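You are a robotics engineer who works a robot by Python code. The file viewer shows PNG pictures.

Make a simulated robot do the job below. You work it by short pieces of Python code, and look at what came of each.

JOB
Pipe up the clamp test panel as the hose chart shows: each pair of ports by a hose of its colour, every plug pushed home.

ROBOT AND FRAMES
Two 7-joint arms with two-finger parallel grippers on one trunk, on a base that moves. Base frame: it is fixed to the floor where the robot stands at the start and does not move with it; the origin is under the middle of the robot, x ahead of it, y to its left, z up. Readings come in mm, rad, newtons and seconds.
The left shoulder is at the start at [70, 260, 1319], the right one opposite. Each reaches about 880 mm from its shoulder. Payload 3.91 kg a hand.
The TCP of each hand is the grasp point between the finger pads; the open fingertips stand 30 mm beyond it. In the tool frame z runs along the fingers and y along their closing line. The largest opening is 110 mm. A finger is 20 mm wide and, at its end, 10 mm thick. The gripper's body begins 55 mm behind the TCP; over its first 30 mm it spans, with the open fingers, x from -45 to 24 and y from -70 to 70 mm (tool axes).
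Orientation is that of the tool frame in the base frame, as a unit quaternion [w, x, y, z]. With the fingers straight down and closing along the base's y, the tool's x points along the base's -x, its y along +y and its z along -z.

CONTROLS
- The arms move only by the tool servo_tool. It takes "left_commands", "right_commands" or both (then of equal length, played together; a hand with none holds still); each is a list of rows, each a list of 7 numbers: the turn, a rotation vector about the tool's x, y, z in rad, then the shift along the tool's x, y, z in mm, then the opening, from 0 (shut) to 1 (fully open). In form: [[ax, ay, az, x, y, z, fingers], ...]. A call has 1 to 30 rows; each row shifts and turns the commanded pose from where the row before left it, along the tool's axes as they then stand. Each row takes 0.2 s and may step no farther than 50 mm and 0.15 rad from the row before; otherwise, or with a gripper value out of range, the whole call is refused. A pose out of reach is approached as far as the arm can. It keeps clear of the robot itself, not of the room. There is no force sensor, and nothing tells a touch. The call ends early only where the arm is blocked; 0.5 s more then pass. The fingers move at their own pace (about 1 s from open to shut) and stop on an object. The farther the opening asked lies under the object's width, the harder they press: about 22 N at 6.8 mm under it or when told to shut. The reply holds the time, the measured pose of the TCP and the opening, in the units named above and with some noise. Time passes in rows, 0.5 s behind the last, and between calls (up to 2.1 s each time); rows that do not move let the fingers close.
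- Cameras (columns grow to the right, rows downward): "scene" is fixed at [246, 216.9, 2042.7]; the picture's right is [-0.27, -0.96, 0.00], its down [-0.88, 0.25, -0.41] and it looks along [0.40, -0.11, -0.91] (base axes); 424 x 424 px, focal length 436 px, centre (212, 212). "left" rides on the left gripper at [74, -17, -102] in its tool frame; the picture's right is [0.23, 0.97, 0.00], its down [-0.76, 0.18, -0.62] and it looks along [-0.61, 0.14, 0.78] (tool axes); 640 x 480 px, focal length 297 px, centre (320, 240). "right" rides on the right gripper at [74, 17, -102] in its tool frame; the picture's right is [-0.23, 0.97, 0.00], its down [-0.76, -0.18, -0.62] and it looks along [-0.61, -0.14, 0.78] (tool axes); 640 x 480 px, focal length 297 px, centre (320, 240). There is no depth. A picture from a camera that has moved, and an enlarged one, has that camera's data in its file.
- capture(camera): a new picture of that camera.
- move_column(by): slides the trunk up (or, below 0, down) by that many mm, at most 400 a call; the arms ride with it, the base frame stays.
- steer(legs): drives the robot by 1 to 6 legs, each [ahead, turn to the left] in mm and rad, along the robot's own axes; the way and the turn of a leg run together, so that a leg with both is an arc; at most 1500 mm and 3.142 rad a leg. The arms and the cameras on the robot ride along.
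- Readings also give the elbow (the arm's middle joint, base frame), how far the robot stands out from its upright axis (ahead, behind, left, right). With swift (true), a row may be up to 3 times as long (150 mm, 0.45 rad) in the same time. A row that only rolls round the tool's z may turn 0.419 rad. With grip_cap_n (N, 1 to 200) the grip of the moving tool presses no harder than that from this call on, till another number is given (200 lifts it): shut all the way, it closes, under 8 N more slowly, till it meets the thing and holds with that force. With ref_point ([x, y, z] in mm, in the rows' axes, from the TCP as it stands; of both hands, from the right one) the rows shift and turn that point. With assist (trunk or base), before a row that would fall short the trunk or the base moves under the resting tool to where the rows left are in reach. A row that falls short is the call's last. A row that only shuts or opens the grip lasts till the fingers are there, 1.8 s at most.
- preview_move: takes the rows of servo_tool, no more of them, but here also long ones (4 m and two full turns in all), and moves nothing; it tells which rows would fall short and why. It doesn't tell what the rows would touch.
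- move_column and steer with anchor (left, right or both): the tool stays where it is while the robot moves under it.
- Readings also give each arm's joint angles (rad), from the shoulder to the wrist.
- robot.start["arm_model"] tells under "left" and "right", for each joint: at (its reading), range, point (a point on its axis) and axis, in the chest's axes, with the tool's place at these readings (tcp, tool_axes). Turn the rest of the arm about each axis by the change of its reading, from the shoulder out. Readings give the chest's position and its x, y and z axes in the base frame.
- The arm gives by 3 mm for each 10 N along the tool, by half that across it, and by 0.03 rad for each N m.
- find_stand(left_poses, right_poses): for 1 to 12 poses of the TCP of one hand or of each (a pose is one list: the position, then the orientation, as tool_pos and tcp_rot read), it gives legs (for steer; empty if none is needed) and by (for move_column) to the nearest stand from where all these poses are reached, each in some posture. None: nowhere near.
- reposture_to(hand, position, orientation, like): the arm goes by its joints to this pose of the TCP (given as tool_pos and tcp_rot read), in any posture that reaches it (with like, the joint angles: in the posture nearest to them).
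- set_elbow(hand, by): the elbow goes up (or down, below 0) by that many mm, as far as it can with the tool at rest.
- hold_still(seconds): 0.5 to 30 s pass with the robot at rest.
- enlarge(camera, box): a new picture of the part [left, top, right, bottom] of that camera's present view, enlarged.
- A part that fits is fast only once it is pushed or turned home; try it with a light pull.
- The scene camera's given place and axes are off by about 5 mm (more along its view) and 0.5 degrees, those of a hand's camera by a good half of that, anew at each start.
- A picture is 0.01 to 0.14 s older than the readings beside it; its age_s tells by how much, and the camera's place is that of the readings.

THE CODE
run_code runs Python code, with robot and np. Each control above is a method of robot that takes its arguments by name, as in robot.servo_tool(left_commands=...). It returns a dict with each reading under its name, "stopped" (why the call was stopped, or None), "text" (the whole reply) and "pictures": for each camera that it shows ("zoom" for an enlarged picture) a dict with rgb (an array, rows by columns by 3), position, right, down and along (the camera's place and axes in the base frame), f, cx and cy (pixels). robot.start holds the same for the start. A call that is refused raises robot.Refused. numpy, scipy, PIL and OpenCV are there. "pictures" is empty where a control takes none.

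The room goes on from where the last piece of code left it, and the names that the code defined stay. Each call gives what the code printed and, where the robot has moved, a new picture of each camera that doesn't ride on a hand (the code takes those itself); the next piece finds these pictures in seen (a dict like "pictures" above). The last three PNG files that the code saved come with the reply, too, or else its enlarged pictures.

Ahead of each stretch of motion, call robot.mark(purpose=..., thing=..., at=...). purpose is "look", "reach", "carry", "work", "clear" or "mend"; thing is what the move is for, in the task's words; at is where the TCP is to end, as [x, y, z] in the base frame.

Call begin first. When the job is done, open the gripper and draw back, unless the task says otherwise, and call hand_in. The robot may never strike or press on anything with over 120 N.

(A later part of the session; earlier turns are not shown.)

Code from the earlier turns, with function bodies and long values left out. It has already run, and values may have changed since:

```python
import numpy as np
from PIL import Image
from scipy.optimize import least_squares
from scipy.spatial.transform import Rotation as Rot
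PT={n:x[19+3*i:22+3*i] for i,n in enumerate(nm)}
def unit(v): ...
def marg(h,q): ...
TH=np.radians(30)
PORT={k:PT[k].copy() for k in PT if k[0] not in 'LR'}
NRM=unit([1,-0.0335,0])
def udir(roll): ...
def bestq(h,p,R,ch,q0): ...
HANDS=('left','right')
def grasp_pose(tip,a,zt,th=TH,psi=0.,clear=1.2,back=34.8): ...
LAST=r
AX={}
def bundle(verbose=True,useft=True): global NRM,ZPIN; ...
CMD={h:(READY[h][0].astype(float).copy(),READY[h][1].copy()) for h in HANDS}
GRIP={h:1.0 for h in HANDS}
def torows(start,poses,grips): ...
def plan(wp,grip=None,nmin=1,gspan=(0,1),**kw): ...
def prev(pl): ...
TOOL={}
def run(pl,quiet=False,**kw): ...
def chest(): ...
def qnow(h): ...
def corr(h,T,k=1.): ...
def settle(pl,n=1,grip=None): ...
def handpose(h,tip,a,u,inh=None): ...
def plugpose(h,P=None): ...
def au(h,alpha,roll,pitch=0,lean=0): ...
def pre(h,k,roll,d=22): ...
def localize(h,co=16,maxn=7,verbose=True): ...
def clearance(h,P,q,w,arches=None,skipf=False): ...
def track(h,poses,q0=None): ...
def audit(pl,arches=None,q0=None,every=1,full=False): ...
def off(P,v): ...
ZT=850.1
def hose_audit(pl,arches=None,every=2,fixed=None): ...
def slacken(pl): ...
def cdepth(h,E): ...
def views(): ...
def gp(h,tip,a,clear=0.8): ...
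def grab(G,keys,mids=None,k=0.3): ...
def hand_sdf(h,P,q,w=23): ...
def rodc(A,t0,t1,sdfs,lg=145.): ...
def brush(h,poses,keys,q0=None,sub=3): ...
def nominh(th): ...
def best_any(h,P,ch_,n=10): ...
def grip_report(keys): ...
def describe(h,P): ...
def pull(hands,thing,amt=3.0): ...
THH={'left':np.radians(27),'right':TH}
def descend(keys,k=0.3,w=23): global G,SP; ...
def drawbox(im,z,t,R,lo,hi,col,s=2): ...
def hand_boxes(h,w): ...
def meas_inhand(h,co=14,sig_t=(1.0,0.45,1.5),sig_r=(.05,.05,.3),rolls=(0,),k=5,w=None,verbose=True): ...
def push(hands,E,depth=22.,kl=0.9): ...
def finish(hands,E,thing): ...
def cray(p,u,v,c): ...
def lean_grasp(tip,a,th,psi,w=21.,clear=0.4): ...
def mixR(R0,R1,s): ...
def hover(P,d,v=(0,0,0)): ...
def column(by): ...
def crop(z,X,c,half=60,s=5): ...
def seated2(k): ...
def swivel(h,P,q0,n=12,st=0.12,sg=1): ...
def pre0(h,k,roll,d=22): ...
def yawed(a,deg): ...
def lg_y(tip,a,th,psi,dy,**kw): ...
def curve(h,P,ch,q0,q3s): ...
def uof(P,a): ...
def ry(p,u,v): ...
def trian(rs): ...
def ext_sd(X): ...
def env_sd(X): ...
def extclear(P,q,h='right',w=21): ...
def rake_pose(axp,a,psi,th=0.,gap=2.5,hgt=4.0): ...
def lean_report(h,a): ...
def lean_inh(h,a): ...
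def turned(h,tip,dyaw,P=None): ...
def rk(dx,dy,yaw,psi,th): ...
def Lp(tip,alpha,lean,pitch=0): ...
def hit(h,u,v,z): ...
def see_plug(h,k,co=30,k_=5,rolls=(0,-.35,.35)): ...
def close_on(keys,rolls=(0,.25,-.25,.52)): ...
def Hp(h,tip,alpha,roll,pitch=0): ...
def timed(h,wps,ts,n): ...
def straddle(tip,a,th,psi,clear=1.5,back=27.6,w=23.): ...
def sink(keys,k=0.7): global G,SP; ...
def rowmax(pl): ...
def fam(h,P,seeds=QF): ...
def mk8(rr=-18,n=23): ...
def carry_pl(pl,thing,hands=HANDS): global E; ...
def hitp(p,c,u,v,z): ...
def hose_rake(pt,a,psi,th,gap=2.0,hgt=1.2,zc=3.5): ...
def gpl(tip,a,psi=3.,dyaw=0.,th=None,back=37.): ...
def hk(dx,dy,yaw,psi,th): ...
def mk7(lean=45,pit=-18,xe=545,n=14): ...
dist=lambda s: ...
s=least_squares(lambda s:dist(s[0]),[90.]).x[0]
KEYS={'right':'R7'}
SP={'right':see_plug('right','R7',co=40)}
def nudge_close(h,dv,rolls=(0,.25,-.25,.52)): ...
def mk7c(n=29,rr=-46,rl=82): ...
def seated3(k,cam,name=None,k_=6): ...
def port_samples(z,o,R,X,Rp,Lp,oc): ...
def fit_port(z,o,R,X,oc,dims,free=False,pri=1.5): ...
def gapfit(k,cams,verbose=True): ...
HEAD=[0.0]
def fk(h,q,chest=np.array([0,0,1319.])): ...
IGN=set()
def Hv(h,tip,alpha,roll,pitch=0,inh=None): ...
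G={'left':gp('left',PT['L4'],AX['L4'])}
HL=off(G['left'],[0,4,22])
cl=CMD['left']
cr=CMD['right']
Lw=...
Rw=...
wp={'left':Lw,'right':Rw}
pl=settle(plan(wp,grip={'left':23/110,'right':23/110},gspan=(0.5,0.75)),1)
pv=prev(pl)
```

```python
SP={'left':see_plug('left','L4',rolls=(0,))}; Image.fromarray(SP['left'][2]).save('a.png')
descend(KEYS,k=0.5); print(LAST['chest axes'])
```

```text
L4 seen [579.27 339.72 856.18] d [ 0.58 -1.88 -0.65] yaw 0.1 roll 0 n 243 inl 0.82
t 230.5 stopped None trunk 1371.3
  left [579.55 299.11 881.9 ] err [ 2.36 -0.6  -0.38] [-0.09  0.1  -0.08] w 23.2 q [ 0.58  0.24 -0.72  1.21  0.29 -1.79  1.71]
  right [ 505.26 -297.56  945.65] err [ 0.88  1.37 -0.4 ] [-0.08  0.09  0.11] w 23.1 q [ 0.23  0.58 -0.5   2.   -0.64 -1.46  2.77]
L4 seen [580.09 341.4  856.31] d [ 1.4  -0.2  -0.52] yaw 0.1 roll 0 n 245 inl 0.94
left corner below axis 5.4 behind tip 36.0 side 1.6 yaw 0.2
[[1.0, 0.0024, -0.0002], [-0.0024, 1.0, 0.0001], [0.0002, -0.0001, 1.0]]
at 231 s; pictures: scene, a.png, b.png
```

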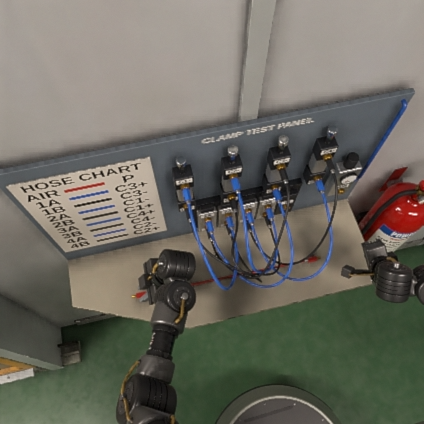

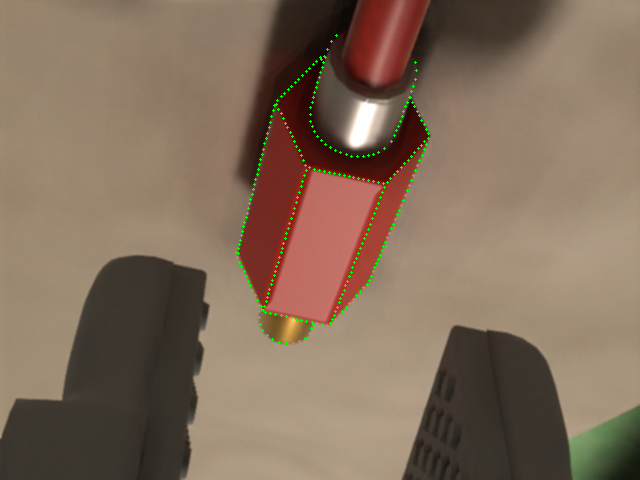

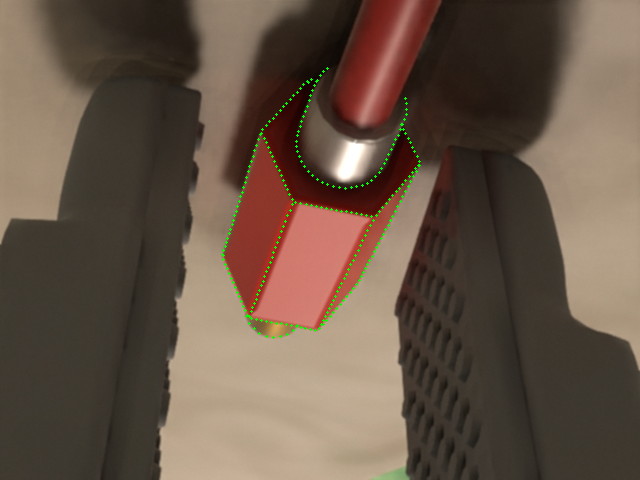

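```python
nudge_close('left',1.2*TOOL['left'][1][:,1]+np.array([0,0,-0.3]))
t0=plugpose('left',CMD['left'])[0]
PT['R4']=np.array([540.,-325,ZPIN]); AX['R4']=np.array([0,-1.,0]); GR=gp('right',PT['R4'],AX['R4'])
def mk4(xe=503,ro=68,pit=-10,al=4,n=15):
    Lw=[Hp('left',t0+[-3,-10,10],3,5,-1),Hp('left',t0+[-22,-50,26],4,ro*.38,pit*.5),Hp('left',t0+[-55,-98,36],al,ro*.78,pit*.9),Hp('left',[xe,206,897],al,ro,pit)]
    Rw=[Hv('right',[532,-333,905],8,-22,-7),Hv('right',[537,-334,890],2,-9,-4)]
    return settle({'left':(timed('left',Lw,[1.3,4.7,9,12],n),np.zeros(n)),'right':(timed('right',Rw,[6,12],n),np.full(n,GRIP['right']))},1)
for a_ in((503,68,-10,4),(510,68,-12,12)):
    pl=mk4(*a_); audit(pl); pv=prev(pl); rowmax(pl)
```

```text
t 231.2 stopped None trunk 1371.3
  left [576.41 299.12 882.75] err [ 0.43 -0.65  0.76] [-0.2  -0.09 -0.12] w 14.4 q [ 0.57  0.24 -0.72  1.22  0.29 -1.79  1.71]
  right [ 505.15 -297.57  945.66] err [ 0.77  1.36 -0.39] [-0.08  0.09  0.1 ] w 23.1 q [ 0.23  0.58 -0.5   2.   -0.64 -1.46  2.77]
left in hand: moved(side,u,axial) [-0.    0.13 -0.11] tilt 30.4 yaw 0.1 inl 0.87
corner below axis 6.1 behind 35.8 (array([578., 342., 857.]), 3, 0, 0)
left ik False min margin 0.0 end q [ 1.11  0.05 -2.57  1.55  1.26 -2.01  3.  ]
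   env  4(fing) 10(fing) 14(fing) 18 21 23 25 26 28 30 31 33 34 35 35 35
   hose 26 17 8 5 4(2A:w6) 12 18 20 22 12 12 14 16 21 25 25
right ik True min margin 0.14 end q [ 0.36  0.25 -0.36  1.63 -0.34 -1.87  2.18]
   env  56 55 53 51 49 48 46 44 42 41 39 37 35 34 33 33
   hose 26 21 17 15 15 18 22 25 27 27 18 10 2(3A:w6) -2(3A:w6) -5(3A:w6) -4(3A:w6)
preview n=16: left hand would fall short: row 12, 13, 14, 15 (row 12: joint 3, 7 at its end (1 is at the shoulder); short by 6.0 mm and 0.035 rad; another posture of the arm reaches the last pose; with assist the robot looks for a place from which the rows are in reach)
left max turn 0.103 shift 13.7
right max turn 0.038 shift 3.2
left ik False min margin 0.0 end q [ 1.11  0.19 -2.57  1.65  1.24 -1.69  3.  ]
   env  4(fing) 10(fing) 14(fing) 18 21 24 25 27 29 31 32 34 35 36 36 36
   hose 27 17 8 4(2B:w6) 4(2A:w6) 12 24 29 24 28 31 31 31 33 35 35
right ik True min margin 0.14 end q [ 0.36  0.25 -0.36  1.63 -0.34 -1.87  2.18]
   env  56 55 53 51 49 48 46 44 42 41 39 37 35 34 33 33
   hose 26 21 17 15 15 18 22 25 27 27 18 10 2(3A:w6) -2(3A:w6) -5(3A:w6) -4(3A:w6)
preview n=16: left hand would fall short: row 12, 13, 14, 15 (row 12: joint 3, 7 at its end (1 is at the shoulder); short by 10.0 mm and 0.07 rad; another posture of the arm reaches the last pose; with assist the robot looks for a place from which the rows are in reach)
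left max turn 0.104 shift 13.7
right max turn 0.038 shift 3.2
at 231 s; pictures: scene, a.png
```

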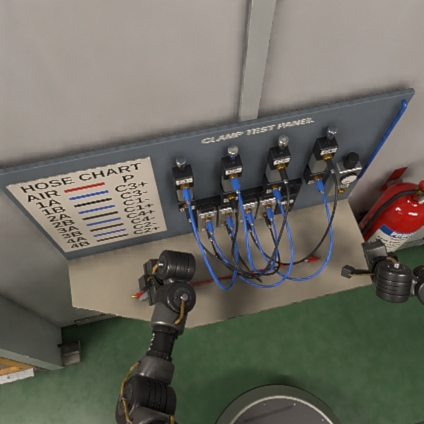

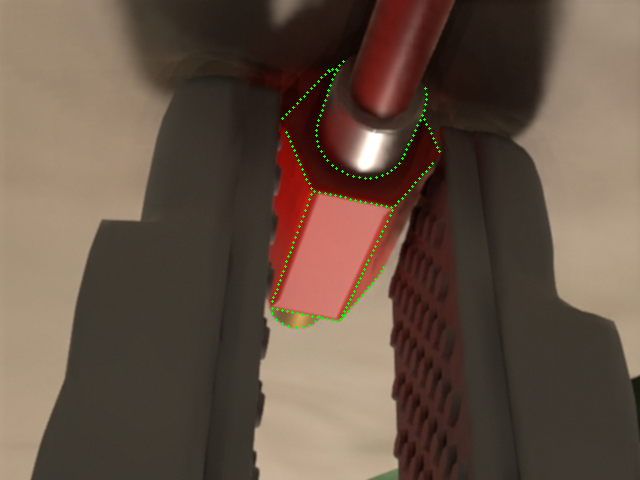

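```python
def mk4(xe=503,ro=68,pit=-10,al=4,n=15,f=(.38,.78),ze=897):
    dx=xe-t0[0]
    Lw=[Hp('left',t0+[.04*dx,-10,10],3,5,-1),Hp('left',t0+[.28*dx,-50,.66*(ze-857)],3+(al-3)*.4,ro*f[0],pit*.5),Hp('left',t0+[.72*dx,-98,.9*(ze-857)],3+(al-3)*.85,ro*f[1],pit*.9),Hp('left',[xe,206,ze],al,ro,pit)]
    Rw=[Hv('right',[532,-333,905],8,-22,-7),Hv('right',[537,-334,890],2,-9,-4)]
    return settle({'left':(timed('left',Lw,[1.3,4.7,9,12],n),np.zeros(n)),'right':(timed('right',Rw,[6,12],n),np.full(n,GRIP['right']))},1)
for a_ in((515,55,-18,8),(525,60,-20,14),(520,50,-10,18),(520,65,-4,18),(530,75,-6,20),(505,60,-2,10),(520,70,-22,14)):
    pl=mk4(*a_); Q,OK=track('left',pl['left'][0]); ar=min(min(clearance('left',P,q,14)[1].values()) for P,q in list(zip(pl['left'][0],Q))[8::2])
    r=robot.preview_move(left_commands=torows(CMD['left'],*pl['left'])); print(a_,'mg %.2f'%min(marg('left',q) for q in Q),Q[-1],'arch',round(ar),r['text'][:90])
```

```text
(515, 55, -18, 8) mg 0.01 [ 1.13  0.31 -2.44  1.86  1.15 -1.69  2.98] arch 0 every row is in reach
(525, 60, -20, 14) mg 0.00 [ 1.16  0.29 -2.57  1.84  1.25 -1.57  3.  ] arch 11 every row is in reach
(520, 50, -10, 18) mg 0.15 [ 1.1   0.39 -2.35  1.88  0.96 -1.59  2.83] arch 17 every row is in reach
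(520, 65, -4, 18) mg 0.00 [ 1.13  0.2  -2.57  1.67  1.05 -1.67  3.  ] arch 29 left hand would fall short: row 12, 13, 14, 15 (row 12: joint 3, 7 at its end (1 is at the
(530, 75, -6, 20) mg 0.00 [ 1.05  0.2  -2.57  1.48  1.2  -1.5   3.  ] arch 36 left hand would fall short: row 11, 12, 13, 14, 15 (row 11: joint 3, 7 at its end (1 is at
(505, 60, -2, 10) mg 0.00 [ 1.13  0.14 -2.57  1.68  1.06 -1.88  3.  ] arch 21 left hand would fall short: row 13, 14, 15 (row 13: joint 3, 7 at its end (1 is at the sho
(520, 70, -22, 14) mg 0.02 [ 0.24  0.33 -1.25  1.8   1.36 -0.8   1.84] arch 23 every row is in reach
at 231 s; pictures: scene
```

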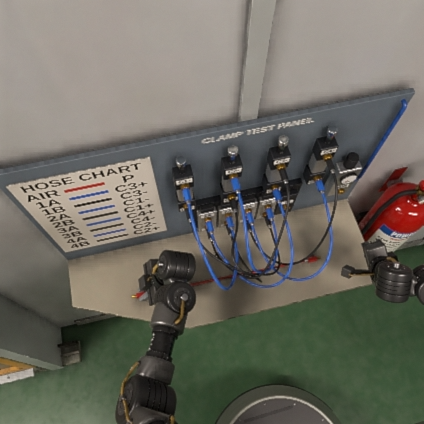

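```python
pl=mk4(520,68,-21,12,14,ze=893); audit(pl); pv=prev(pl); rowmax(pl); assert 'every row' in pv['text']
robot.mark(purpose='carry',thing='red hose, slid right to free its other plug',at=pl['left'][0][-1][0].tolist()); run(pl); print(LAST['chest axes'])
Image.fromarray(meas_inhand('left')).save('a.png'); views()
```

```text
left ik False min margin 0.0 end q [ 1.1   0.25 -2.57  1.7   1.37 -1.57  3.  ]
   env  4(fing) 10(fing) 15 19 23 25 28 30 32 34 35 35 36 36 36
   hose 26 16 7 10 14 21 29 22 22 21 22 20 18 18 18
right ik True min margin 0.14 end q [ 0.36  0.25 -0.35  1.63 -0.35 -1.87  2.19]
   env  56 54 53 51 49 47 45 43 41 39 37 35 34 33 33
   hose 26 21 16 14 15 19 23 27 28 21 12 3(3A:w6) -2(3A:w6) -5(3A:w6) -4(3A:w6)
preview n=15: every row is in reach
left max turn 0.121 shift 13.5
right max turn 0.041 shift 3.5
t 235.2 stopped None trunk 1371.6
  left [489.6  175.56 915.78] err [-0.39  0.15 -1.17] [ 0.07  0.17 -0.04] w 14.4 q [ 0.1   0.23 -1.    1.8   1.23 -0.73  1.7 ]
  right [ 532.96 -295.16  917.6 ] err [ 1.3  -0.2  -0.27] [ 0.11 -0.15 -0.06] w 23.1 q [ 0.35  0.18 -0.21  1.61 -0.67 -1.89  2.36]
[[1.0, 0.0024, -0.0001], [-0.0024, 1.0, 0.0002], [0.0001, -0.0002, 1.0]]
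left in hand: moved(side,u,axial) [ 0.11 -0.24  0.04] tilt 30.6 yaw 0.3 inl 0.86
at 235 s; pictures: scene, a.png, b.png, c.png
```

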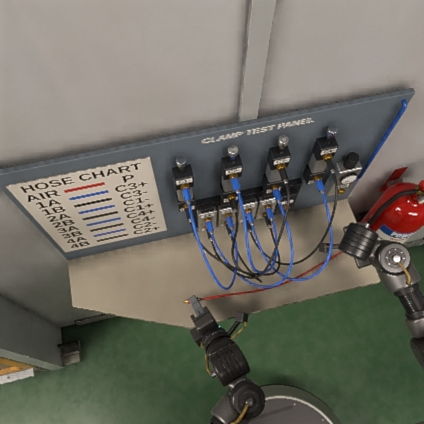

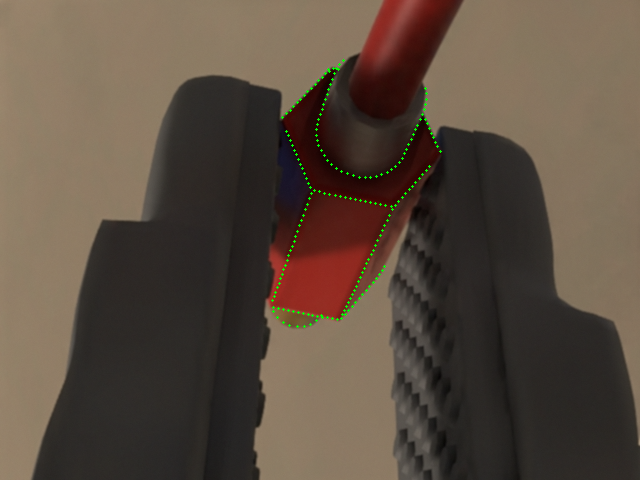

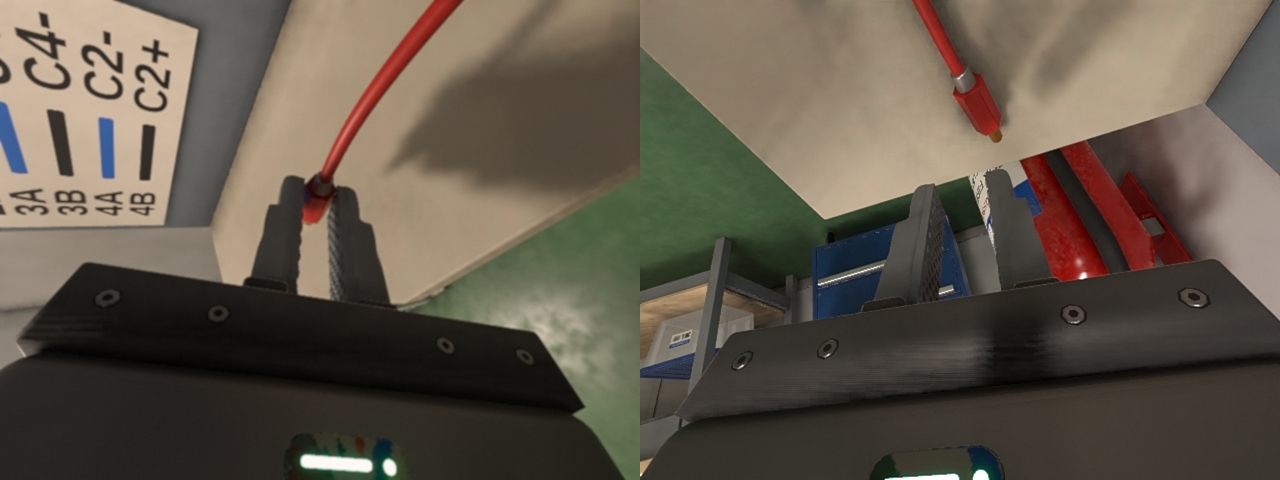

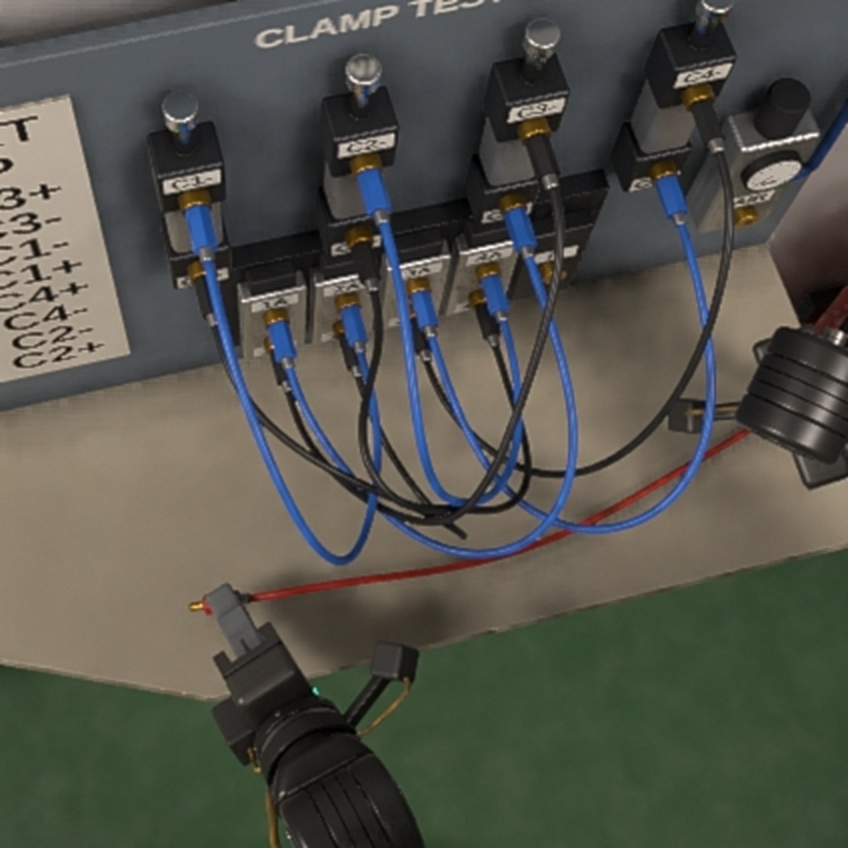

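```python
F1=hit('right',322,78,ZPIN+0.5); T1=hit('right',356,136,ZPIN); a=unit((T1-F1)*[1,1,0]); print(F1,T1,a)
PT['R4']=np.r_[(F1+46*a)[:2],ZPIN]; AX['R4']=a
for _ in range(2):
    s=see_plug('right','R4',co=30); PT['R4'][:2]=s[0][:2]; AX['R4']=s[1]
Image.fromarray(s[2]).save('a.png'); SP={'right':s}; print(PT['R4'],np.degrees(np.arctan2(AX['R4'][0],-AX['R4'][1])))
for th,dy in((28,0),(25,0),(25,-7),(23,-7)):
    a2=yawed(AX['R4'],dy); P=grasp_pose(PT['R4']-27*AX['R4']+27*a2,a2,ZT,th=np.radians(th),back=36.5,clear=0.8); q,e,mg,J=bestq('right',*P,chest(),qnow('right')); en,ar=clearance('right',P,q,23,skipf=True)
    print(th,dy,q,round(mg,2),{k:round(v) for k,v in en.items() if v<40},{k:round(v) for k,v in ar.items() if v<15})
```

```text
[ 552.19 -270.88  857.37] [ 564.64 -310.25  856.87] [ 0.3  -0.95 -0.  ]
R4 seen [ 565.95 -314.17  855.95] d [-0.12  0.57 -0.92] yaw -0.3 roll 0 n 314 inl 0.77
R4 seen [ 565.94 -314.16  855.95] d [-0.    0.01 -0.92] yaw 0.0 roll 0 n 311 inl 0.8
[ 565.94 -314.16  856.87] 17.301980522936937
28 0 [ 0.46  0.27 -0.65  1.42  0.01 -1.77  1.76] 0.24 {} {'3A:w6': -16}
25 0 [ 0.44  0.25 -0.57  1.43  0.02 -1.76  1.69] 0.25 {} {'3A:w6': -16}
25 -7 [ 0.47  0.23 -0.57  1.38  0.02 -1.79  1.8 ] 0.21 {} {'3A:w6': -12}
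23 -7 [ 0.45  0.22 -0.52  1.39  0.02 -1.79  1.76] 0.22 {} {'3A:w6': -12}
at 235 s; pictures: a.png
```

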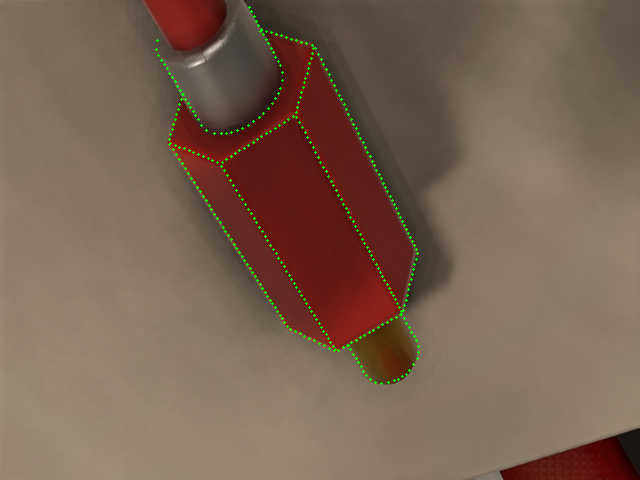

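```python
THH['right']=np.radians(26.5); KEYS={'right':'R4'}
a2=yawed(AX['R4'],-2); G={'right':grasp_pose(PT['R4']-27*AX['R4']+27*a2,a2,ZT,th=THH['right'],back=36.3,clear=0.6)}
T_=corr('right',G['right'],0.3); pl=settle(plan({'right':[off(T_,[0,-5,18]),off(T_,[0,-1,9]),T_]},nmin=6),1); audit(pl); pv=prev(pl); assert 'every row' in pv['text']
robot.mark(purpose='reach',thing='right plug of the red hose',at=G['right'][0].tolist()); run(pl); print(LAST['chest axes'])
SP={'right':see_plug('right','R4',co=40)}; grip_report(KEYS)
```

```text
right ik True min margin 0.12 end q [ 0.46  0.2  -0.41  1.38 -0.56 -1.78  2.15]
   env  33 33 31 26 9(fing) 0(fing) 0(fing)
   hose -4(3A:w6) -9(3A:w6) -13(3A:w6) -19(3A:w6) -20(3A:w6) -15(3A:w6) -15(3A:w6)
preview n=7: every row is in reach
t 237.3 stopped None trunk 1371.6
  left [488.78 176.56 917.57] err [-1.21  1.15  0.63] [ 0.12  0.33 -0.1 ] w 14.4 q [ 0.1   0.23 -1.    1.8   1.23 -0.74  1.69]
  right [ 553.74 -273.39  882.49] err [-0.16  1.68  0.4 ] [ 0.01 -0.1   0.04] w 23.1 q [ 0.46  0.19 -0.36  1.36 -0.71 -1.79  2.26]
[[1.0, 0.0024, -0.0001], [-0.0024, 1.0, 0.0001], [0.0001, -0.0001, 1.0]]
R4 seen [ 565.31 -312.48  857.7 ] d [-0.63  1.68  0.83] yaw -0.2 roll 0 n 279 inl 0.87
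right corner below axis 6.5 behind tip 36.3 side 0.0 yaw 1.7
at 237 s; pictures: scene, b.png
```

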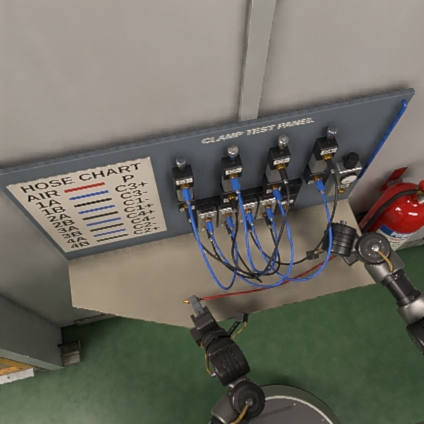

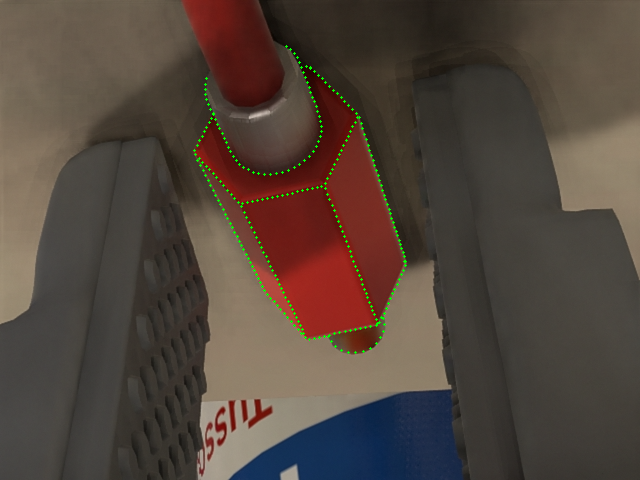

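```python
close_on(KEYS)
TG={'left':'AIR','right':'P'}; tr=plugpose('right',CMD['right'])[0]; print(describe('left',CMD['left']),describe('right',CMD['right']))
def mk4c(n=21,Le=([432,62,1065],62,52,0)):
    Lw=[Hp('left',[512,204,896],15,68,-20),Hp('left',[485,190,910],26,68,-14),Hp('left',[452,145,960],45,66,-6),Hp('left',[438,95,1025],58,59,-1),Hp('left',*Le)]
    Rw=[Hp('right',tr+[-5,-3,9],19,-5,-7),Hp('right',[545,-290,882],30,-30,-13),Hp('right',[545,-210,925],62,-66,-6),Hp('right',[590,-138,968],85,-86,0),pre('right','P',-90,20)]
    ts=[1.3,5,11.5,16,19]
    return settle(slacken({'left':(timed('left',Lw,ts,n),np.zeros(n)),'right':(timed('right',Rw,ts,n),np.zeros(n))}),1)
pl=mk4c(); Qe=audit(pl); sh=hose_audit(pl); pv=prev(pl); rowmax(pl); print(sh[-1][::3].round().astype(int).tolist())
```

```text
t 238.1 stopped None trunk 1371.6
  left [488.78 176.64 917.56] err [-1.21  1.23  0.61] [ 0.11  0.34 -0.1 ] w 14.4 q [ 0.1   0.23 -1.    1.8   1.23 -0.74  1.69]
  right [ 554.   -273.59  882.59] err [0.1  1.48 0.5 ] [-0.1  -0.06  0.09] w 14.0 q [ 0.46  0.19 -0.36  1.36 -0.71 -1.8   2.26]
right in hand: moved(side,u,axial) [-0.08 -0.45  0.04] tilt 26.9 yaw -0.2 inl 0.84
(array([520., 206., 893.]), 12, 68, -21) (array([ 565., -314.,  857.]), 15, 0, 0)
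slack added [3, 3, 0, 0, 0, 0, 0, 0, 0, 0, 0, 0, 0, 0, 0, 0, 0, 0, 0, 0, 0]
left ik False min margin 0.0 end q [-0.25 -0.4  -0.63  2.51  1.19 -1.19 -0.32]
   env  37 39 42 45 48 52 57 62 69 76 84 94 104 117 132 147 161 174 187 197 202 202
   hose 23 34 48 63 78 86 88 91 91 85 78 71 63 55 50 45 46 51 57 62 65 65
right ik True min margin 0.23 end q [ 0.44  0.36 -0.32  1.13 -0.89  0.41  1.78]
   env  6(fing) 13(fing) 17 20 23 27 32 36 41 46 51 58 61 62 63 66 69 73 60 47 38 38
   hose -13(3A:w6) 4(3A:w6) 27 24 28 39 48 57 69 75 73 71 69 64 56 48 42 40 43 41 36 36
0: chord 433 mid(490,-54,872) low 6 arch 542B own 59
2: chord 429 mid(462,-57,885) low 26 arch 622B own 59
4: chord 409 mid(419,-58,887) low 31 arch 782B own 57
6: chord 387 mid(388,-60,892) low 43 arch 872B own 57
8: chord 361 mid(361,-61,897) low 54 arch 892B own 57
10: chord 332 mid(338,-63,901) low 63 arch 862B own 57
12: chord 302 mid(322,-67,907) low 73 arch 772B own 57
14: chord 272 mid(321,-76,920) low 83 arch 672B own 57
16: chord 256 mid(334,-87,935) low 89 arch 543A own 57
18: chord 262 mid(362,-97,948) low 93 arch 503A own 57
20: chord 276 mid(384,-102,957) low 98 arch 473A own 56
21: chord 276 mid(384,-102,957) low 98 arch 473A own 56
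preview n=22: left hand would fall short: row 19, 20, 21 (row 19: the arm would meet the robot's body; short by 3.0 mm and 0.017 rad; another posture of the arm reaches the last pose; with assist the robot looks for a place from which the rows are in reach)
left max turn 0.064 shift 18.2
right max turn 0.135 shift 21.3
[[390, 39, 1065], [352, 12, 1054], [332, -22, 1028], [334, -57, 996], [359, -87, 969], [399, -108, 954], [446, -118, 953], [493, -121, 961], [539, -119, 974], [586, -117, 983]]
at 238 s; pictures: scene, a.png
```

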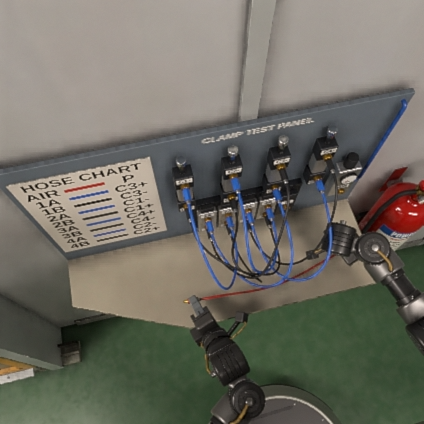

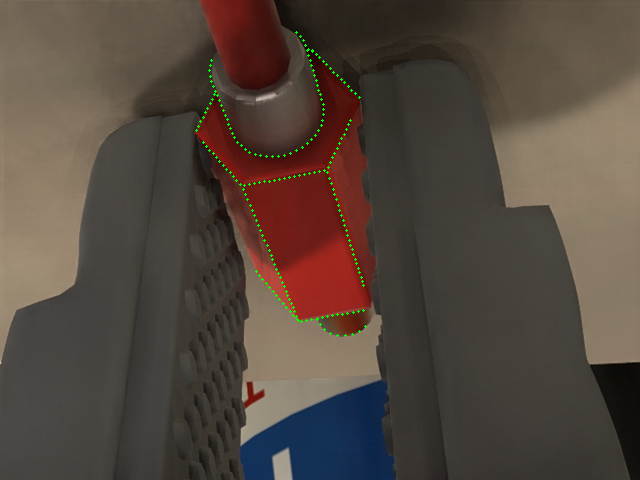

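```python
def dens(ws,P0,k=5):
    out=[];a=P0
    for b in ws:
        for s in(np.arange(k)+1)/k: out.append((a[0]+(b[0]-a[0])*s,mixR(a[1],b[1],s)))
        a=b
    return out
def simL(W1,W2,hd=-0.5,show=True):
    HEAD[0]=0.; P1=dens(W1,CMD['left']); Q,OK=track('left',P1); q=Q[-1]; Qt=[]
    for h_ in np.linspace(0,hd,9)[1:]: HEAD[0]=h_; q=track('left',[P1[-1]],q)[0][-1]; Qt.append(q)
    P2=dens(W2,P1[-1]); Q2,OK2=track('left',P2,q)
    ar2=[round(min(clearance('left',P,q,14)[1].values())) for P,q in zip(P2,Q2)]; HEAD[0]=0.
    ar1=[round(min(clearance('left',P,q,14)[1].values())) for P,q in zip(P1,Q)]
    print('ok',all(OK),all(OK2),'mg',[round(min(marg('left',q) for q in QQ),2) for QQ in(Q,Qt,Q2)],'arch',min(ar1[3:]),min(ar2))
    if show: print(np.array(Q[4::5]+Qt[3::4]+Q2[4::5]))
    n=len(P1); idx=list(range(n-1,-1,-2))[::-1]; print(robot.preview_move(left_commands=torows(CMD['left'],[P1[i] for i in idx],np.zeros(len(idx))))['text'][:200])
W2=[Hp('left',[560,-262,1028],91,9),pre('left','AIR',4,20),pre('left','AIR',4,-22)]
for W1 in([Hp('left',[480,185,915],35,68,-12),Hp('left',[445,120,970],68,68,-3),Hp('left',[436,40,1030],88,62,0),Hp('left',[436,-80,1065],96,48,0),Hp('left',[470,-205,1060],96,28,0)],
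          [Hp('left',[480,185,915],35,66,-12),Hp('left',[445,110,960],62,55,-8),Hp('left',[436,20,1020],80,40,-8),Hp('left',[436,-90,1060],90,28,-5),Hp('left',[470,-205,1060],92,18,0)]):
    simL(W1,W2)
```

```text
ok False False mg [np.float64(0.0), np.float64(0.0), np.float64(0.0)] arch 40 1
[[-0.03  0.45 -1.01  2.02  0.9  -0.62  1.66]
 [ 0.1   0.76 -1.15  2.19  0.43 -0.49  1.81]
 [ 0.44  0.76 -1.23  2.31 -0.02 -0.65  2.04]
 [ 0.99  0.36 -1.46  2.26 -0.69 -1.01  2.77]
 [ 0.98 -0.23 -1.2   1.66 -1.47 -1.11  3.  ]
 [ 0.85  0.03 -1.06  1.86 -1.47 -1.22  3.  ]
 [ 0.64  0.26 -0.86  2.09 -1.47 -1.34  3.  ]
 [ 1.1   0.02 -1.16  1.27 -1.47 -1.1   3.  ]
 [ 1.26 -0.   -1.31  1.05 -1.47 -0.92  2.97]
 [ 1.23  0.01 -1.17  0.9  -1.31 -0.99  2.66]]
left hand would fall short: row 12, 13 (row 12: joint 5, 7 at its end (1 is at the shoulder); short by 25.0 mm and 0.07 rad; the last pose is in reach with the trunk moved by -100.0 mm; with assist th
ok False True mg [np.float64(0.0), np.float64(0.0), np.float64(0.03)] arch 41 -24
[[-0.03  0.45 -1.01  2.03  0.9  -0.67  1.63]
 [ 0.14  0.63 -1.13  2.27  0.45 -0.94  1.69]
 [ 1.62  0.19 -2.57  2.36  0.29 -1.17  3.  ]
 [ 0.82  0.08 -1.1   2.02 -1.47 -1.07  3.  ]
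 [ 1.06 -0.33 -1.28  1.44 -1.47 -1.09  3.  ]
 [ 0.91 -0.05 -1.13  1.67 -1.47 -1.25  3.  ]
 [ 0.4  -0.03 -0.7   2.13 -0.36 -2.01  1.56]
 [ 0.63 -0.05 -0.74  1.67 -0.24 -1.84  1.46]
 [ 0.75 -0.04 -0.67  1.35 -0.23 -1.68  1.33]
 [ 0.81 -0.04 -0.63  1.21 -0.23 -1.58  1.28]]
left hand would fall short: row 8, 9, 10, 11, 12, 13 (row 8: joint 7 at its end (1 is at the shoulder); short by 30.0 mm and 0.122 rad; the last pose is in reach with the trunk moved by -150.0 mm; wit
at 238 s; pictures: scene
```

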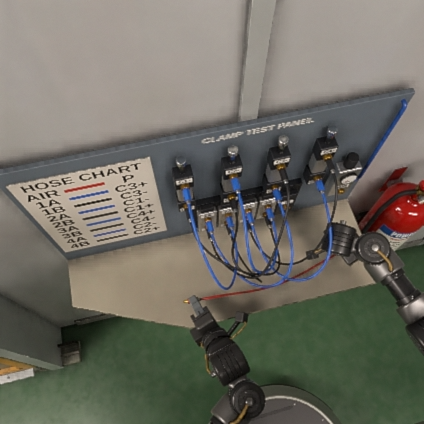

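```python
def rotP(P,ang): Z=Rot.from_rotvec([0,0,ang]).as_matrix(); return Z@P[0],Z@P[1]
def simL2(W1,W2,hd=-0.5,show=True):
    HEAD[0]=0.; P1=dens(W1,CMD['left']); Q,OK=track('left',P1); q=Q[-1]; at=[]
    ar1=[round(min(clearance('left',P,q_,14)[1].values())) for P,q_ in zip(P1,Q)]
    for h_ in np.linspace(0,hd,6): HEAD[0]=h_; at.append(round(min(clearance('left',rotP(P1[-1],h_),q,14)[1].values())))
    P2=dens(W2,rotP(P1[-1],hd)); Q2,OK2=track('left',P2,q); IGN.add('AIR')
    C2=[clearance('left',P,q_,14) for P,q_ in zip(P2,Q2)]; HEAD[0]=0.; IGN.discard('AIR')
    print('after turn',describe('left',rotP(P1[-1],hd)),'ok',all(OK),all(OK2),'mg',[round(float(min(marg('left',q) for q in QQ)),2) for QQ in(Q,Q2)],'arch',min(ar1[3:]),at,[round(min(c[1].values())) for c in C2][::2],'env',[round(min(c[0].values())) for c in C2][-10::2])
    if show: print(np.array(Q[4::5]+Q2[4::5]))
    PP=P1+[rotP(P,-hd) for P in P2]; n=len(PP); idx=list(range(n-1,-1,-2))[::-1]; print(robot.preview_move(left_commands=torows(CMD['left'],[PP[i] for i in idx],np.zeros(len(idx))))['text'][:260])
W1=[Hp('left',[480,185,915],35,68,-12),Hp('left',[448,120,975],68,69,-3),Hp('left',[440,45,1048],86,66,2)]
for hd,W2 in((-0.5,[Hp('left',[455,-232,1052],106,48,3),Hp('left',[520,-262,1042],97,27,3),Hp('left',[590,-266,1020],92,11),pre('left','AIR',6,20),pre('left','AIR',6,-22)]),
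             (-0.5,[Hp('left',[465,-232,1052],100,52,8),Hp('left',[535,-262,1042],88,30,12),Hp('left',[600,-266,1020],88,12,5),pre('left','AIR',6,20),pre('left','AIR',6,-22)]),
             (-0.42,[Hp('left',[465,-225,1052],100,48,5),Hp('left',[525,-262,1042],90,26,8),Hp('left',[595,-266,1020],90,11,3),pre('left','AIR',6,20),pre('left','AIR',6,-22)])):
    simL2(W1,W2,hd)
```

```text
after turn (array([ 408., -171., 1048.]), 115, 66, 2) ok True False mg [0.19, 0.0] arch 43 [50, 47, 53, 50, 44, 53] [52, 37, 2, -25, -19, 8, 10, 17, 17, 19, 18, 11, 0] env [74, 58, 45, 32, 15]
[[-0.03  0.45 -1.01  2.02  0.9  -0.62  1.66]
 [ 0.1   0.76 -1.14  2.19  0.43 -0.48  1.82]
 [ 0.39  0.77 -1.21  2.32  0.07 -0.6   1.97]
 [ 0.76  0.52 -1.28  2.23 -0.35 -1.15  2.38]
 [ 0.83  0.16 -0.94  1.81 -1.47 -1.31  3.  ]
 [ 1.12  0.06 -1.16  1.29 -1.47 -1.07  3.  ]
 [ 1.22  0.02 -1.24  1.09 -1.46 -0.98  2.94]
 [ 1.19  0.03 -1.1   0.95 -1.3  -1.03  2.63]]
left hand would fall short: row 12, 13, 14, 15, 16, 17, 18, 19 (row 12: joint 5, 7 at its end (1 is at the shoulder); short by 27.0 mm and 0.175 rad; another posture of the arm reaches the last pose; with assist the robot looks for a place from which the rows 
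after turn (array([ 408., -171., 1048.]), 115, 66, 2) ok True False mg [0.19, 0.0] arch 43 [50, 47, 53, 50, 44, 53] [58, 57, 47, 38, 33, 27, 20, 23, 22, 23, 24, 24, 22] env [75, 59, 45, 32, 15]
[[-0.03  0.45 -1.01  2.02  0.9  -0.62  1.66]
 [ 0.1   0.76 -1.14  2.19  0.43 -0.48  1.82]
 [ 0.39  0.77 -1.21  2.32  0.07 -0.6   1.97]
 [ 0.36  0.37 -1.11  2.2   0.44 -1.1   1.35]
 [ 0.3  -0.36 -0.71  1.8   1.44 -0.97 -0.28]
 [ 0.58 -0.4  -0.55  1.31  1.47 -1.08 -0.34]
 [ 0.8  -0.25 -0.78  1.09  1.47 -1.49 -0.2 ]
 [ 0.8  -0.19 -0.68  1.09  0.99 -1.47  0.17]]
every row is in reach
after turn (array([ 420., -138., 1048.]), 110, 66, 2) ok True True mg [0.19, 0.2] arch 43 [50, 46, 50, 59, 45, 46] [50, 50, 46, 26, 7, 12, 23, 20, 5, -8, -17, -24, -30] env [75, 59, 45, 32, 15]
[[-0.03  0.45 -1.01  2.02  0.9  -0.62  1.66]
 [ 0.1   0.76 -1.14  2.19  0.43 -0.48  1.82]
 [ 0.39  0.77 -1.21  2.32  0.07 -0.6   1.97]
 [ 0.6   0.39 -1.22  2.17 -0.02 -1.22  1.92]
 [ 0.68  0.08 -1.05  1.83 -0.31 -1.62  1.9 ]
 [ 0.71 -0.08 -0.79  1.49 -0.35 -1.67  1.58]
 [ 0.79 -0.12 -0.69  1.25 -0.37 -1.6   1.44]
 [ 0.87 -0.11 -0.66  1.09 -0.37 -1.49  1.41]]
every row is in reach
at 238 s; pictures: scene
```

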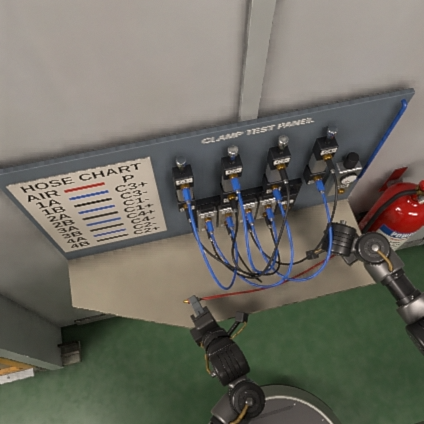

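```python
for hd in(-0.45,-0.55):
  HEAD[0]=hd
  for ro in(6,-6):
    P=pre('left','AIR',ro,-13); print('hd',hd,'roll',ro)
    for q7 in(0.4,0.9,1.4,1.9,2.3,2.6):
        def f(y):
            x,R,_,_=fk('left',np.r_[y,q7],chest()); return np.r_[(x-P[0])/2,Rot.from_matrix(R@P[1].T).as_rotvec()*150]
        s=least_squares(f,np.array([0.87,-0.1,-0.7,1.1,(1.1-q7)*0.9,-1.45])); q=np.r_[s.x,q7]; J=fk('left',q,chest())[2]; en,ar=clearance('left',P,q,14)
        print('   ',q,'res %.1f'%np.linalg.norm(s.fun),'mg %.2f'%marg('left',q),'elbow',J[3].round(),'w5',J[4].round(),{k:round(v) for k,v in ar.items() if v<12})
HEAD[0]=0.
```

```text
hd -0.45 roll 6
    [ 0.8  -0.19 -0.74  1.11  0.77 -1.5   0.4 ] res 0.0 mg 0.21 elbow [ 386.   -2. 1131.] w5 [ 477. -215. 1161.] {}
    [ 0.79 -0.11 -0.72  1.19  0.23 -1.54  0.9 ] res 0.0 mg 0.29 elbow [ 403.   24. 1126.] w5 [ 500. -185. 1166.] {'4A:elbow': 1, '3B:w5': -3, '3B:fore': 0}
    [ 0.83 -0.08 -0.64  1.18 -0.36 -1.54  1.4 ] res 0.0 mg 0.32 elbow [ 418.   31. 1135.] w5 [ 531. -168. 1183.] {'4A:elbow': -5, '3B:w5': -28, '3B:fore': -15}
    [ 0.92 -0.07 -0.65  1.07 -0.87 -1.47  1.9 ] res 0.0 mg 0.33 elbow [ 440.   26. 1165.] w5 [ 561. -170. 1207.] {'4A:elbow': -8, '3B:w5': -27, '3B:fore': -13, '1B:fore': 11}
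    [ 1.06 -0.05 -0.82  0.96 -1.16 -1.29  2.3 ] res 0.0 mg 0.30 elbow [ 462.   18. 1205.] w5 [ 575. -186. 1233.] {'3B:w5': -14, '3B:fore': -8}
    [ 1.21 -0.04 -1.14  0.91 -1.26 -1.02  2.6 ] res 0.0 mg 0.21 elbow [ 479.   11. 1249.] w5 [ 570. -205. 1255.] {'3B:w5': 4}
hd -0.45 roll -6
    [ 0.91 -0.25 -0.87  0.87  0.78 -1.57  0.4 ] res 0.0 mg 0.15 elbow [ 394.  -30. 1166.] w5 [ 479. -248. 1163.] {}
    [ 0.9  -0.16 -0.83  1.    0.22 -1.63  0.9 ] res 0.0 mg 0.24 elbow [ 412.   -4. 1159.] w5 [ 502. -219. 1174.] {'4A:elbow': 11}
    [ 0.93 -0.15 -0.73  0.98 -0.38 -1.62  1.4 ] res 0.0 mg 0.25 elbow [ 424.   -0. 1169.] w5 [ 533. -206. 1193.] {'4A:elbow': 6, '3B:w5': 0, '3B:fore': -4}
    [ 1.04 -0.16 -0.72  0.81 -0.91 -1.53  1.9 ] res 0.0 mg 0.24 elbow [ 439.  -14. 1206.] w5 [ 562. -213. 1219.] {'3B:w5': -5, '3B:fore': -3}
    [ 1.21 -0.19 -0.98  0.6  -1.2  -1.23  2.3 ] res 0.0 mg 0.21 elbow [ 448.  -36. 1259.] w5 [ 570. -235. 1248.] {}
    [ 1.36 -0.25 -1.47  0.5  -1.29 -0.75  2.6 ] res 0.0 mg 0.15 elbow [ 439.  -61. 1301.] w5 [ 550. -265. 1270.] {}
hd -0.55 roll 6
    [ 0.77 -0.05 -0.78  1.25  0.86 -1.6   0.4 ] res 0.0 mg 0.35 elbow [ 413.    5. 1118.] w5 [ 481. -216. 1154.] {'4A:elbow': -7}
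    [ 0.74  0.01 -0.69  1.34  0.26 -1.62  0.9 ] res 0.0 mg 0.39 elbow [ 420.   27. 1110.] w5 [ 503. -185. 1161.] {'4A:fore': 9, '4A:elbow': -13, '3B:w5': -2, '3B:fore': -6}
    [ 0.76  0.01 -0.55  1.33 -0.37 -1.62  1.4 ] res 0.0 mg 0.39 elbow [ 427.   29. 1114.] w5 [ 534. -169. 1178.] {'4A:fore': 1, '4A:elbow': -17, '3B:w5': -31, '3B:fore': -21}
    [ 0.83  0.   -0.48  1.23 -0.95 -1.59  1.9 ] res 0.0 mg 0.40 elbow [ 442.   18. 1136.] w5 [ 565. -171. 1199.] {'4A:fore': 1, '4A:elbow': -23, '3B:w5': -36, '3B:fore': -20, '1B:fore': 3}
    [ 0.94  0.02 -0.57  1.11 -1.29 -1.48  2.3 ] res 0.0 mg 0.17 elbow [ 463.    9. 1169.] w5 [ 583. -185. 1221.] {'4A:elbow': -20, '3B:w5': -27, '3B:fore': -21, '1B:fore': 3}
    [ 1.07  0.06 -0.83  1.05 -1.42 -1.27  2.6 ] res 0.0 mg 0.05 elbow [ 487.    7. 1207.] w5 [ 585. -202. 1244.] {'4A:elbow': 2, '3B:w5': -10, '3B:fore': -3}
hd -0.55 roll -6
    [ 0.89 -0.08 -0.94  1.05  0.86 -1.7   0.4 ] res 0.0 mg 0.30 elbow [ 424.  -21. 1150.] w5 [ 485. -247. 1154.] {'4A:elbow': 10}
    [ 0.85 -0.03 -0.81  1.17  0.25 -1.72  0.9 ] res 0.0 mg 0.29 elbow [ 433.    1. 1139.] w5 [ 506. -219. 1168.] {'4A:elbow': -13, '3B:fore': 1}
    [ 0.86 -0.04 -0.64  1.15 -0.4  -1.72  1.4 ] res 0.0 mg 0.29 elbow [ 436.    0. 1143.] w5 [ 537. -207. 1187.] {'4A:elbow': -14, '3B:w5': 2, '3B:fore': -14}
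    [ 0.93 -0.07 -0.54  1.01 -0.99 -1.69  1.9 ] res 0.0 mg 0.32 elbow [ 445.  -17. 1169.] w5 [ 568. -213. 1208.] {'4A:elbow': -2, '3B:w5': -1, '3B:fore': -18}
    [ 1.06 -0.08 -0.65  0.82 -1.34 -1.54  2.3 ] res 0.0 mg 0.13 elbow [ 461.  -33. 1210.] w5 [ 585. -231. 1229.] {'3B:w5': 9, '3B:fore': -4}
    [ 1.21 -0.06 -1.01  0.73 -1.46 -1.19  2.6 ] res 0.0 mg 0.01 elbow [ 474.  -45. 1255.] w5 [ 579. -254. 1255.] {}
at 238 s; pictures: none, as the robot has not moved
```

```python
def mk4c(n=21):
    Lw=[Hp('left',[512,204,896],15,68,-20),Hp('left',[484,188,912],33,68,-13),Hp('left',[452,135,962],61,69,-4),Hp('left',[443,80,1018],79,68,0),Hp('left',[440,45,1048],86,66,2)]
    Rw=[Hp('right',tr+[-5,-3,9],19,-5,-7),Hp('right',[545,-290,882],30,-30,-13),Hp('right',[545,-210,925],62,-66,-6),Hp('right',[590,-138,968],85,-86,0),pre('right','P',-90,20)]
    ts=[1.3,5,11.5,16,19]
    return settle(slacken({'left':(timed('left',Lw,ts,n),np.zeros(n)),'right':(timed('right',Rw,ts,n),np.zeros(n))}),1)
pl=mk4c(); Qe=audit(pl); sh=hose_audit(pl,every=4); rowmax(pl)
carry_pl(pl,'red hose to P and AIR',hands=('right',)); localize('right'); meas_inhand('left')
```

```text
slack added [3, 3, 0, 0, 0, 0, 0, 0, 0, 0, 0, 0, 0, 0, 0, 0, 0, 0, 0, 0, 0]
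left ik True min margin 0.19 end q [ 0.36  0.76 -1.16  2.32  0.04 -0.6   1.97]
   env  37 39 42 45 49 54 58 64 71 78 87 96 105 117 129 142 153 163 172 179 182 182
   hose 22 34 52 73 90 95 99 98 93 85 78 72 65 58 49 44 44 46 47 48 50 50
right ik True min margin 0.23 end q [ 0.44  0.36 -0.32  1.13 -0.89  0.41  1.78]
   env  6(fing) 13(fing) 17 20 23 27 32 36 41 46 51 58 61 62 63 66 69 73 60 47 38 38
   hose -13(3A:w6) 4(3A:w6) 27 24 28 39 48 57 69 75 73 71 69 64 56 48 42 40 43 41 36 36
0: chord 434 mid(491,-54,872) low 6 arch 542B own 59
4: chord 410 mid(419,-57,889) low 32 arch 832B own 59
8: chord 364 mid(361,-59,899) low 55 arch 992B own 59
12: chord 305 mid(323,-61,908) low 74 arch 832B own 59
16: chord 256 mid(336,-74,930) low 90 arch 533A own 58
20: chord 270 mid(388,-84,942) low 91 arch 463A own 58
21: chord 270 mid(388,-84,942) low 91 arch 463A own 58
left max turn 0.098 shift 15.7
right max turn 0.135 shift 21.3
preview n=22: every row is in reach
t 243.1 stopped None trunk 1371.3
  left [ 396.23   64.23 1056.07] err [ 0.52 -0.46 -0.67] [0.05 0.05 0.11] w 14.4 q [ 0.49  0.79 -1.36  2.33  0.18 -0.61  1.97]
  right [ 610.22 -140.52  984.75] err [1.63 1.87 0.96] [-0.08 -0.07 -0.01] w 14.0 q [ 0.43  0.29 -0.17  1.1  -1.03  0.33  1.68]
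[[1.0, 0.0023, -0.0002], [-0.0023, 1.0, 0.0], [0.0002, 0.0, 1.0]]
right in hand: moved(side,u,axial) [-0.2  -0.    0.06] tilt 26.6 yaw -0.5 inl 0.91
right P tip rel port (in,left,up) [-18.36   1.91   0.77] axis deg [-0.35 -0.22] give [1.58 1.91 0.96]
right fix [0. 0. 0.] [0. 0. 0.] [] res None
left in hand: moved(side,u,axial) [0.03 0.15 0.04] tilt 29.9 yaw 0.1 inl 0.83
at 243 s; pictures: scene, a.png, b.png, c.png
```

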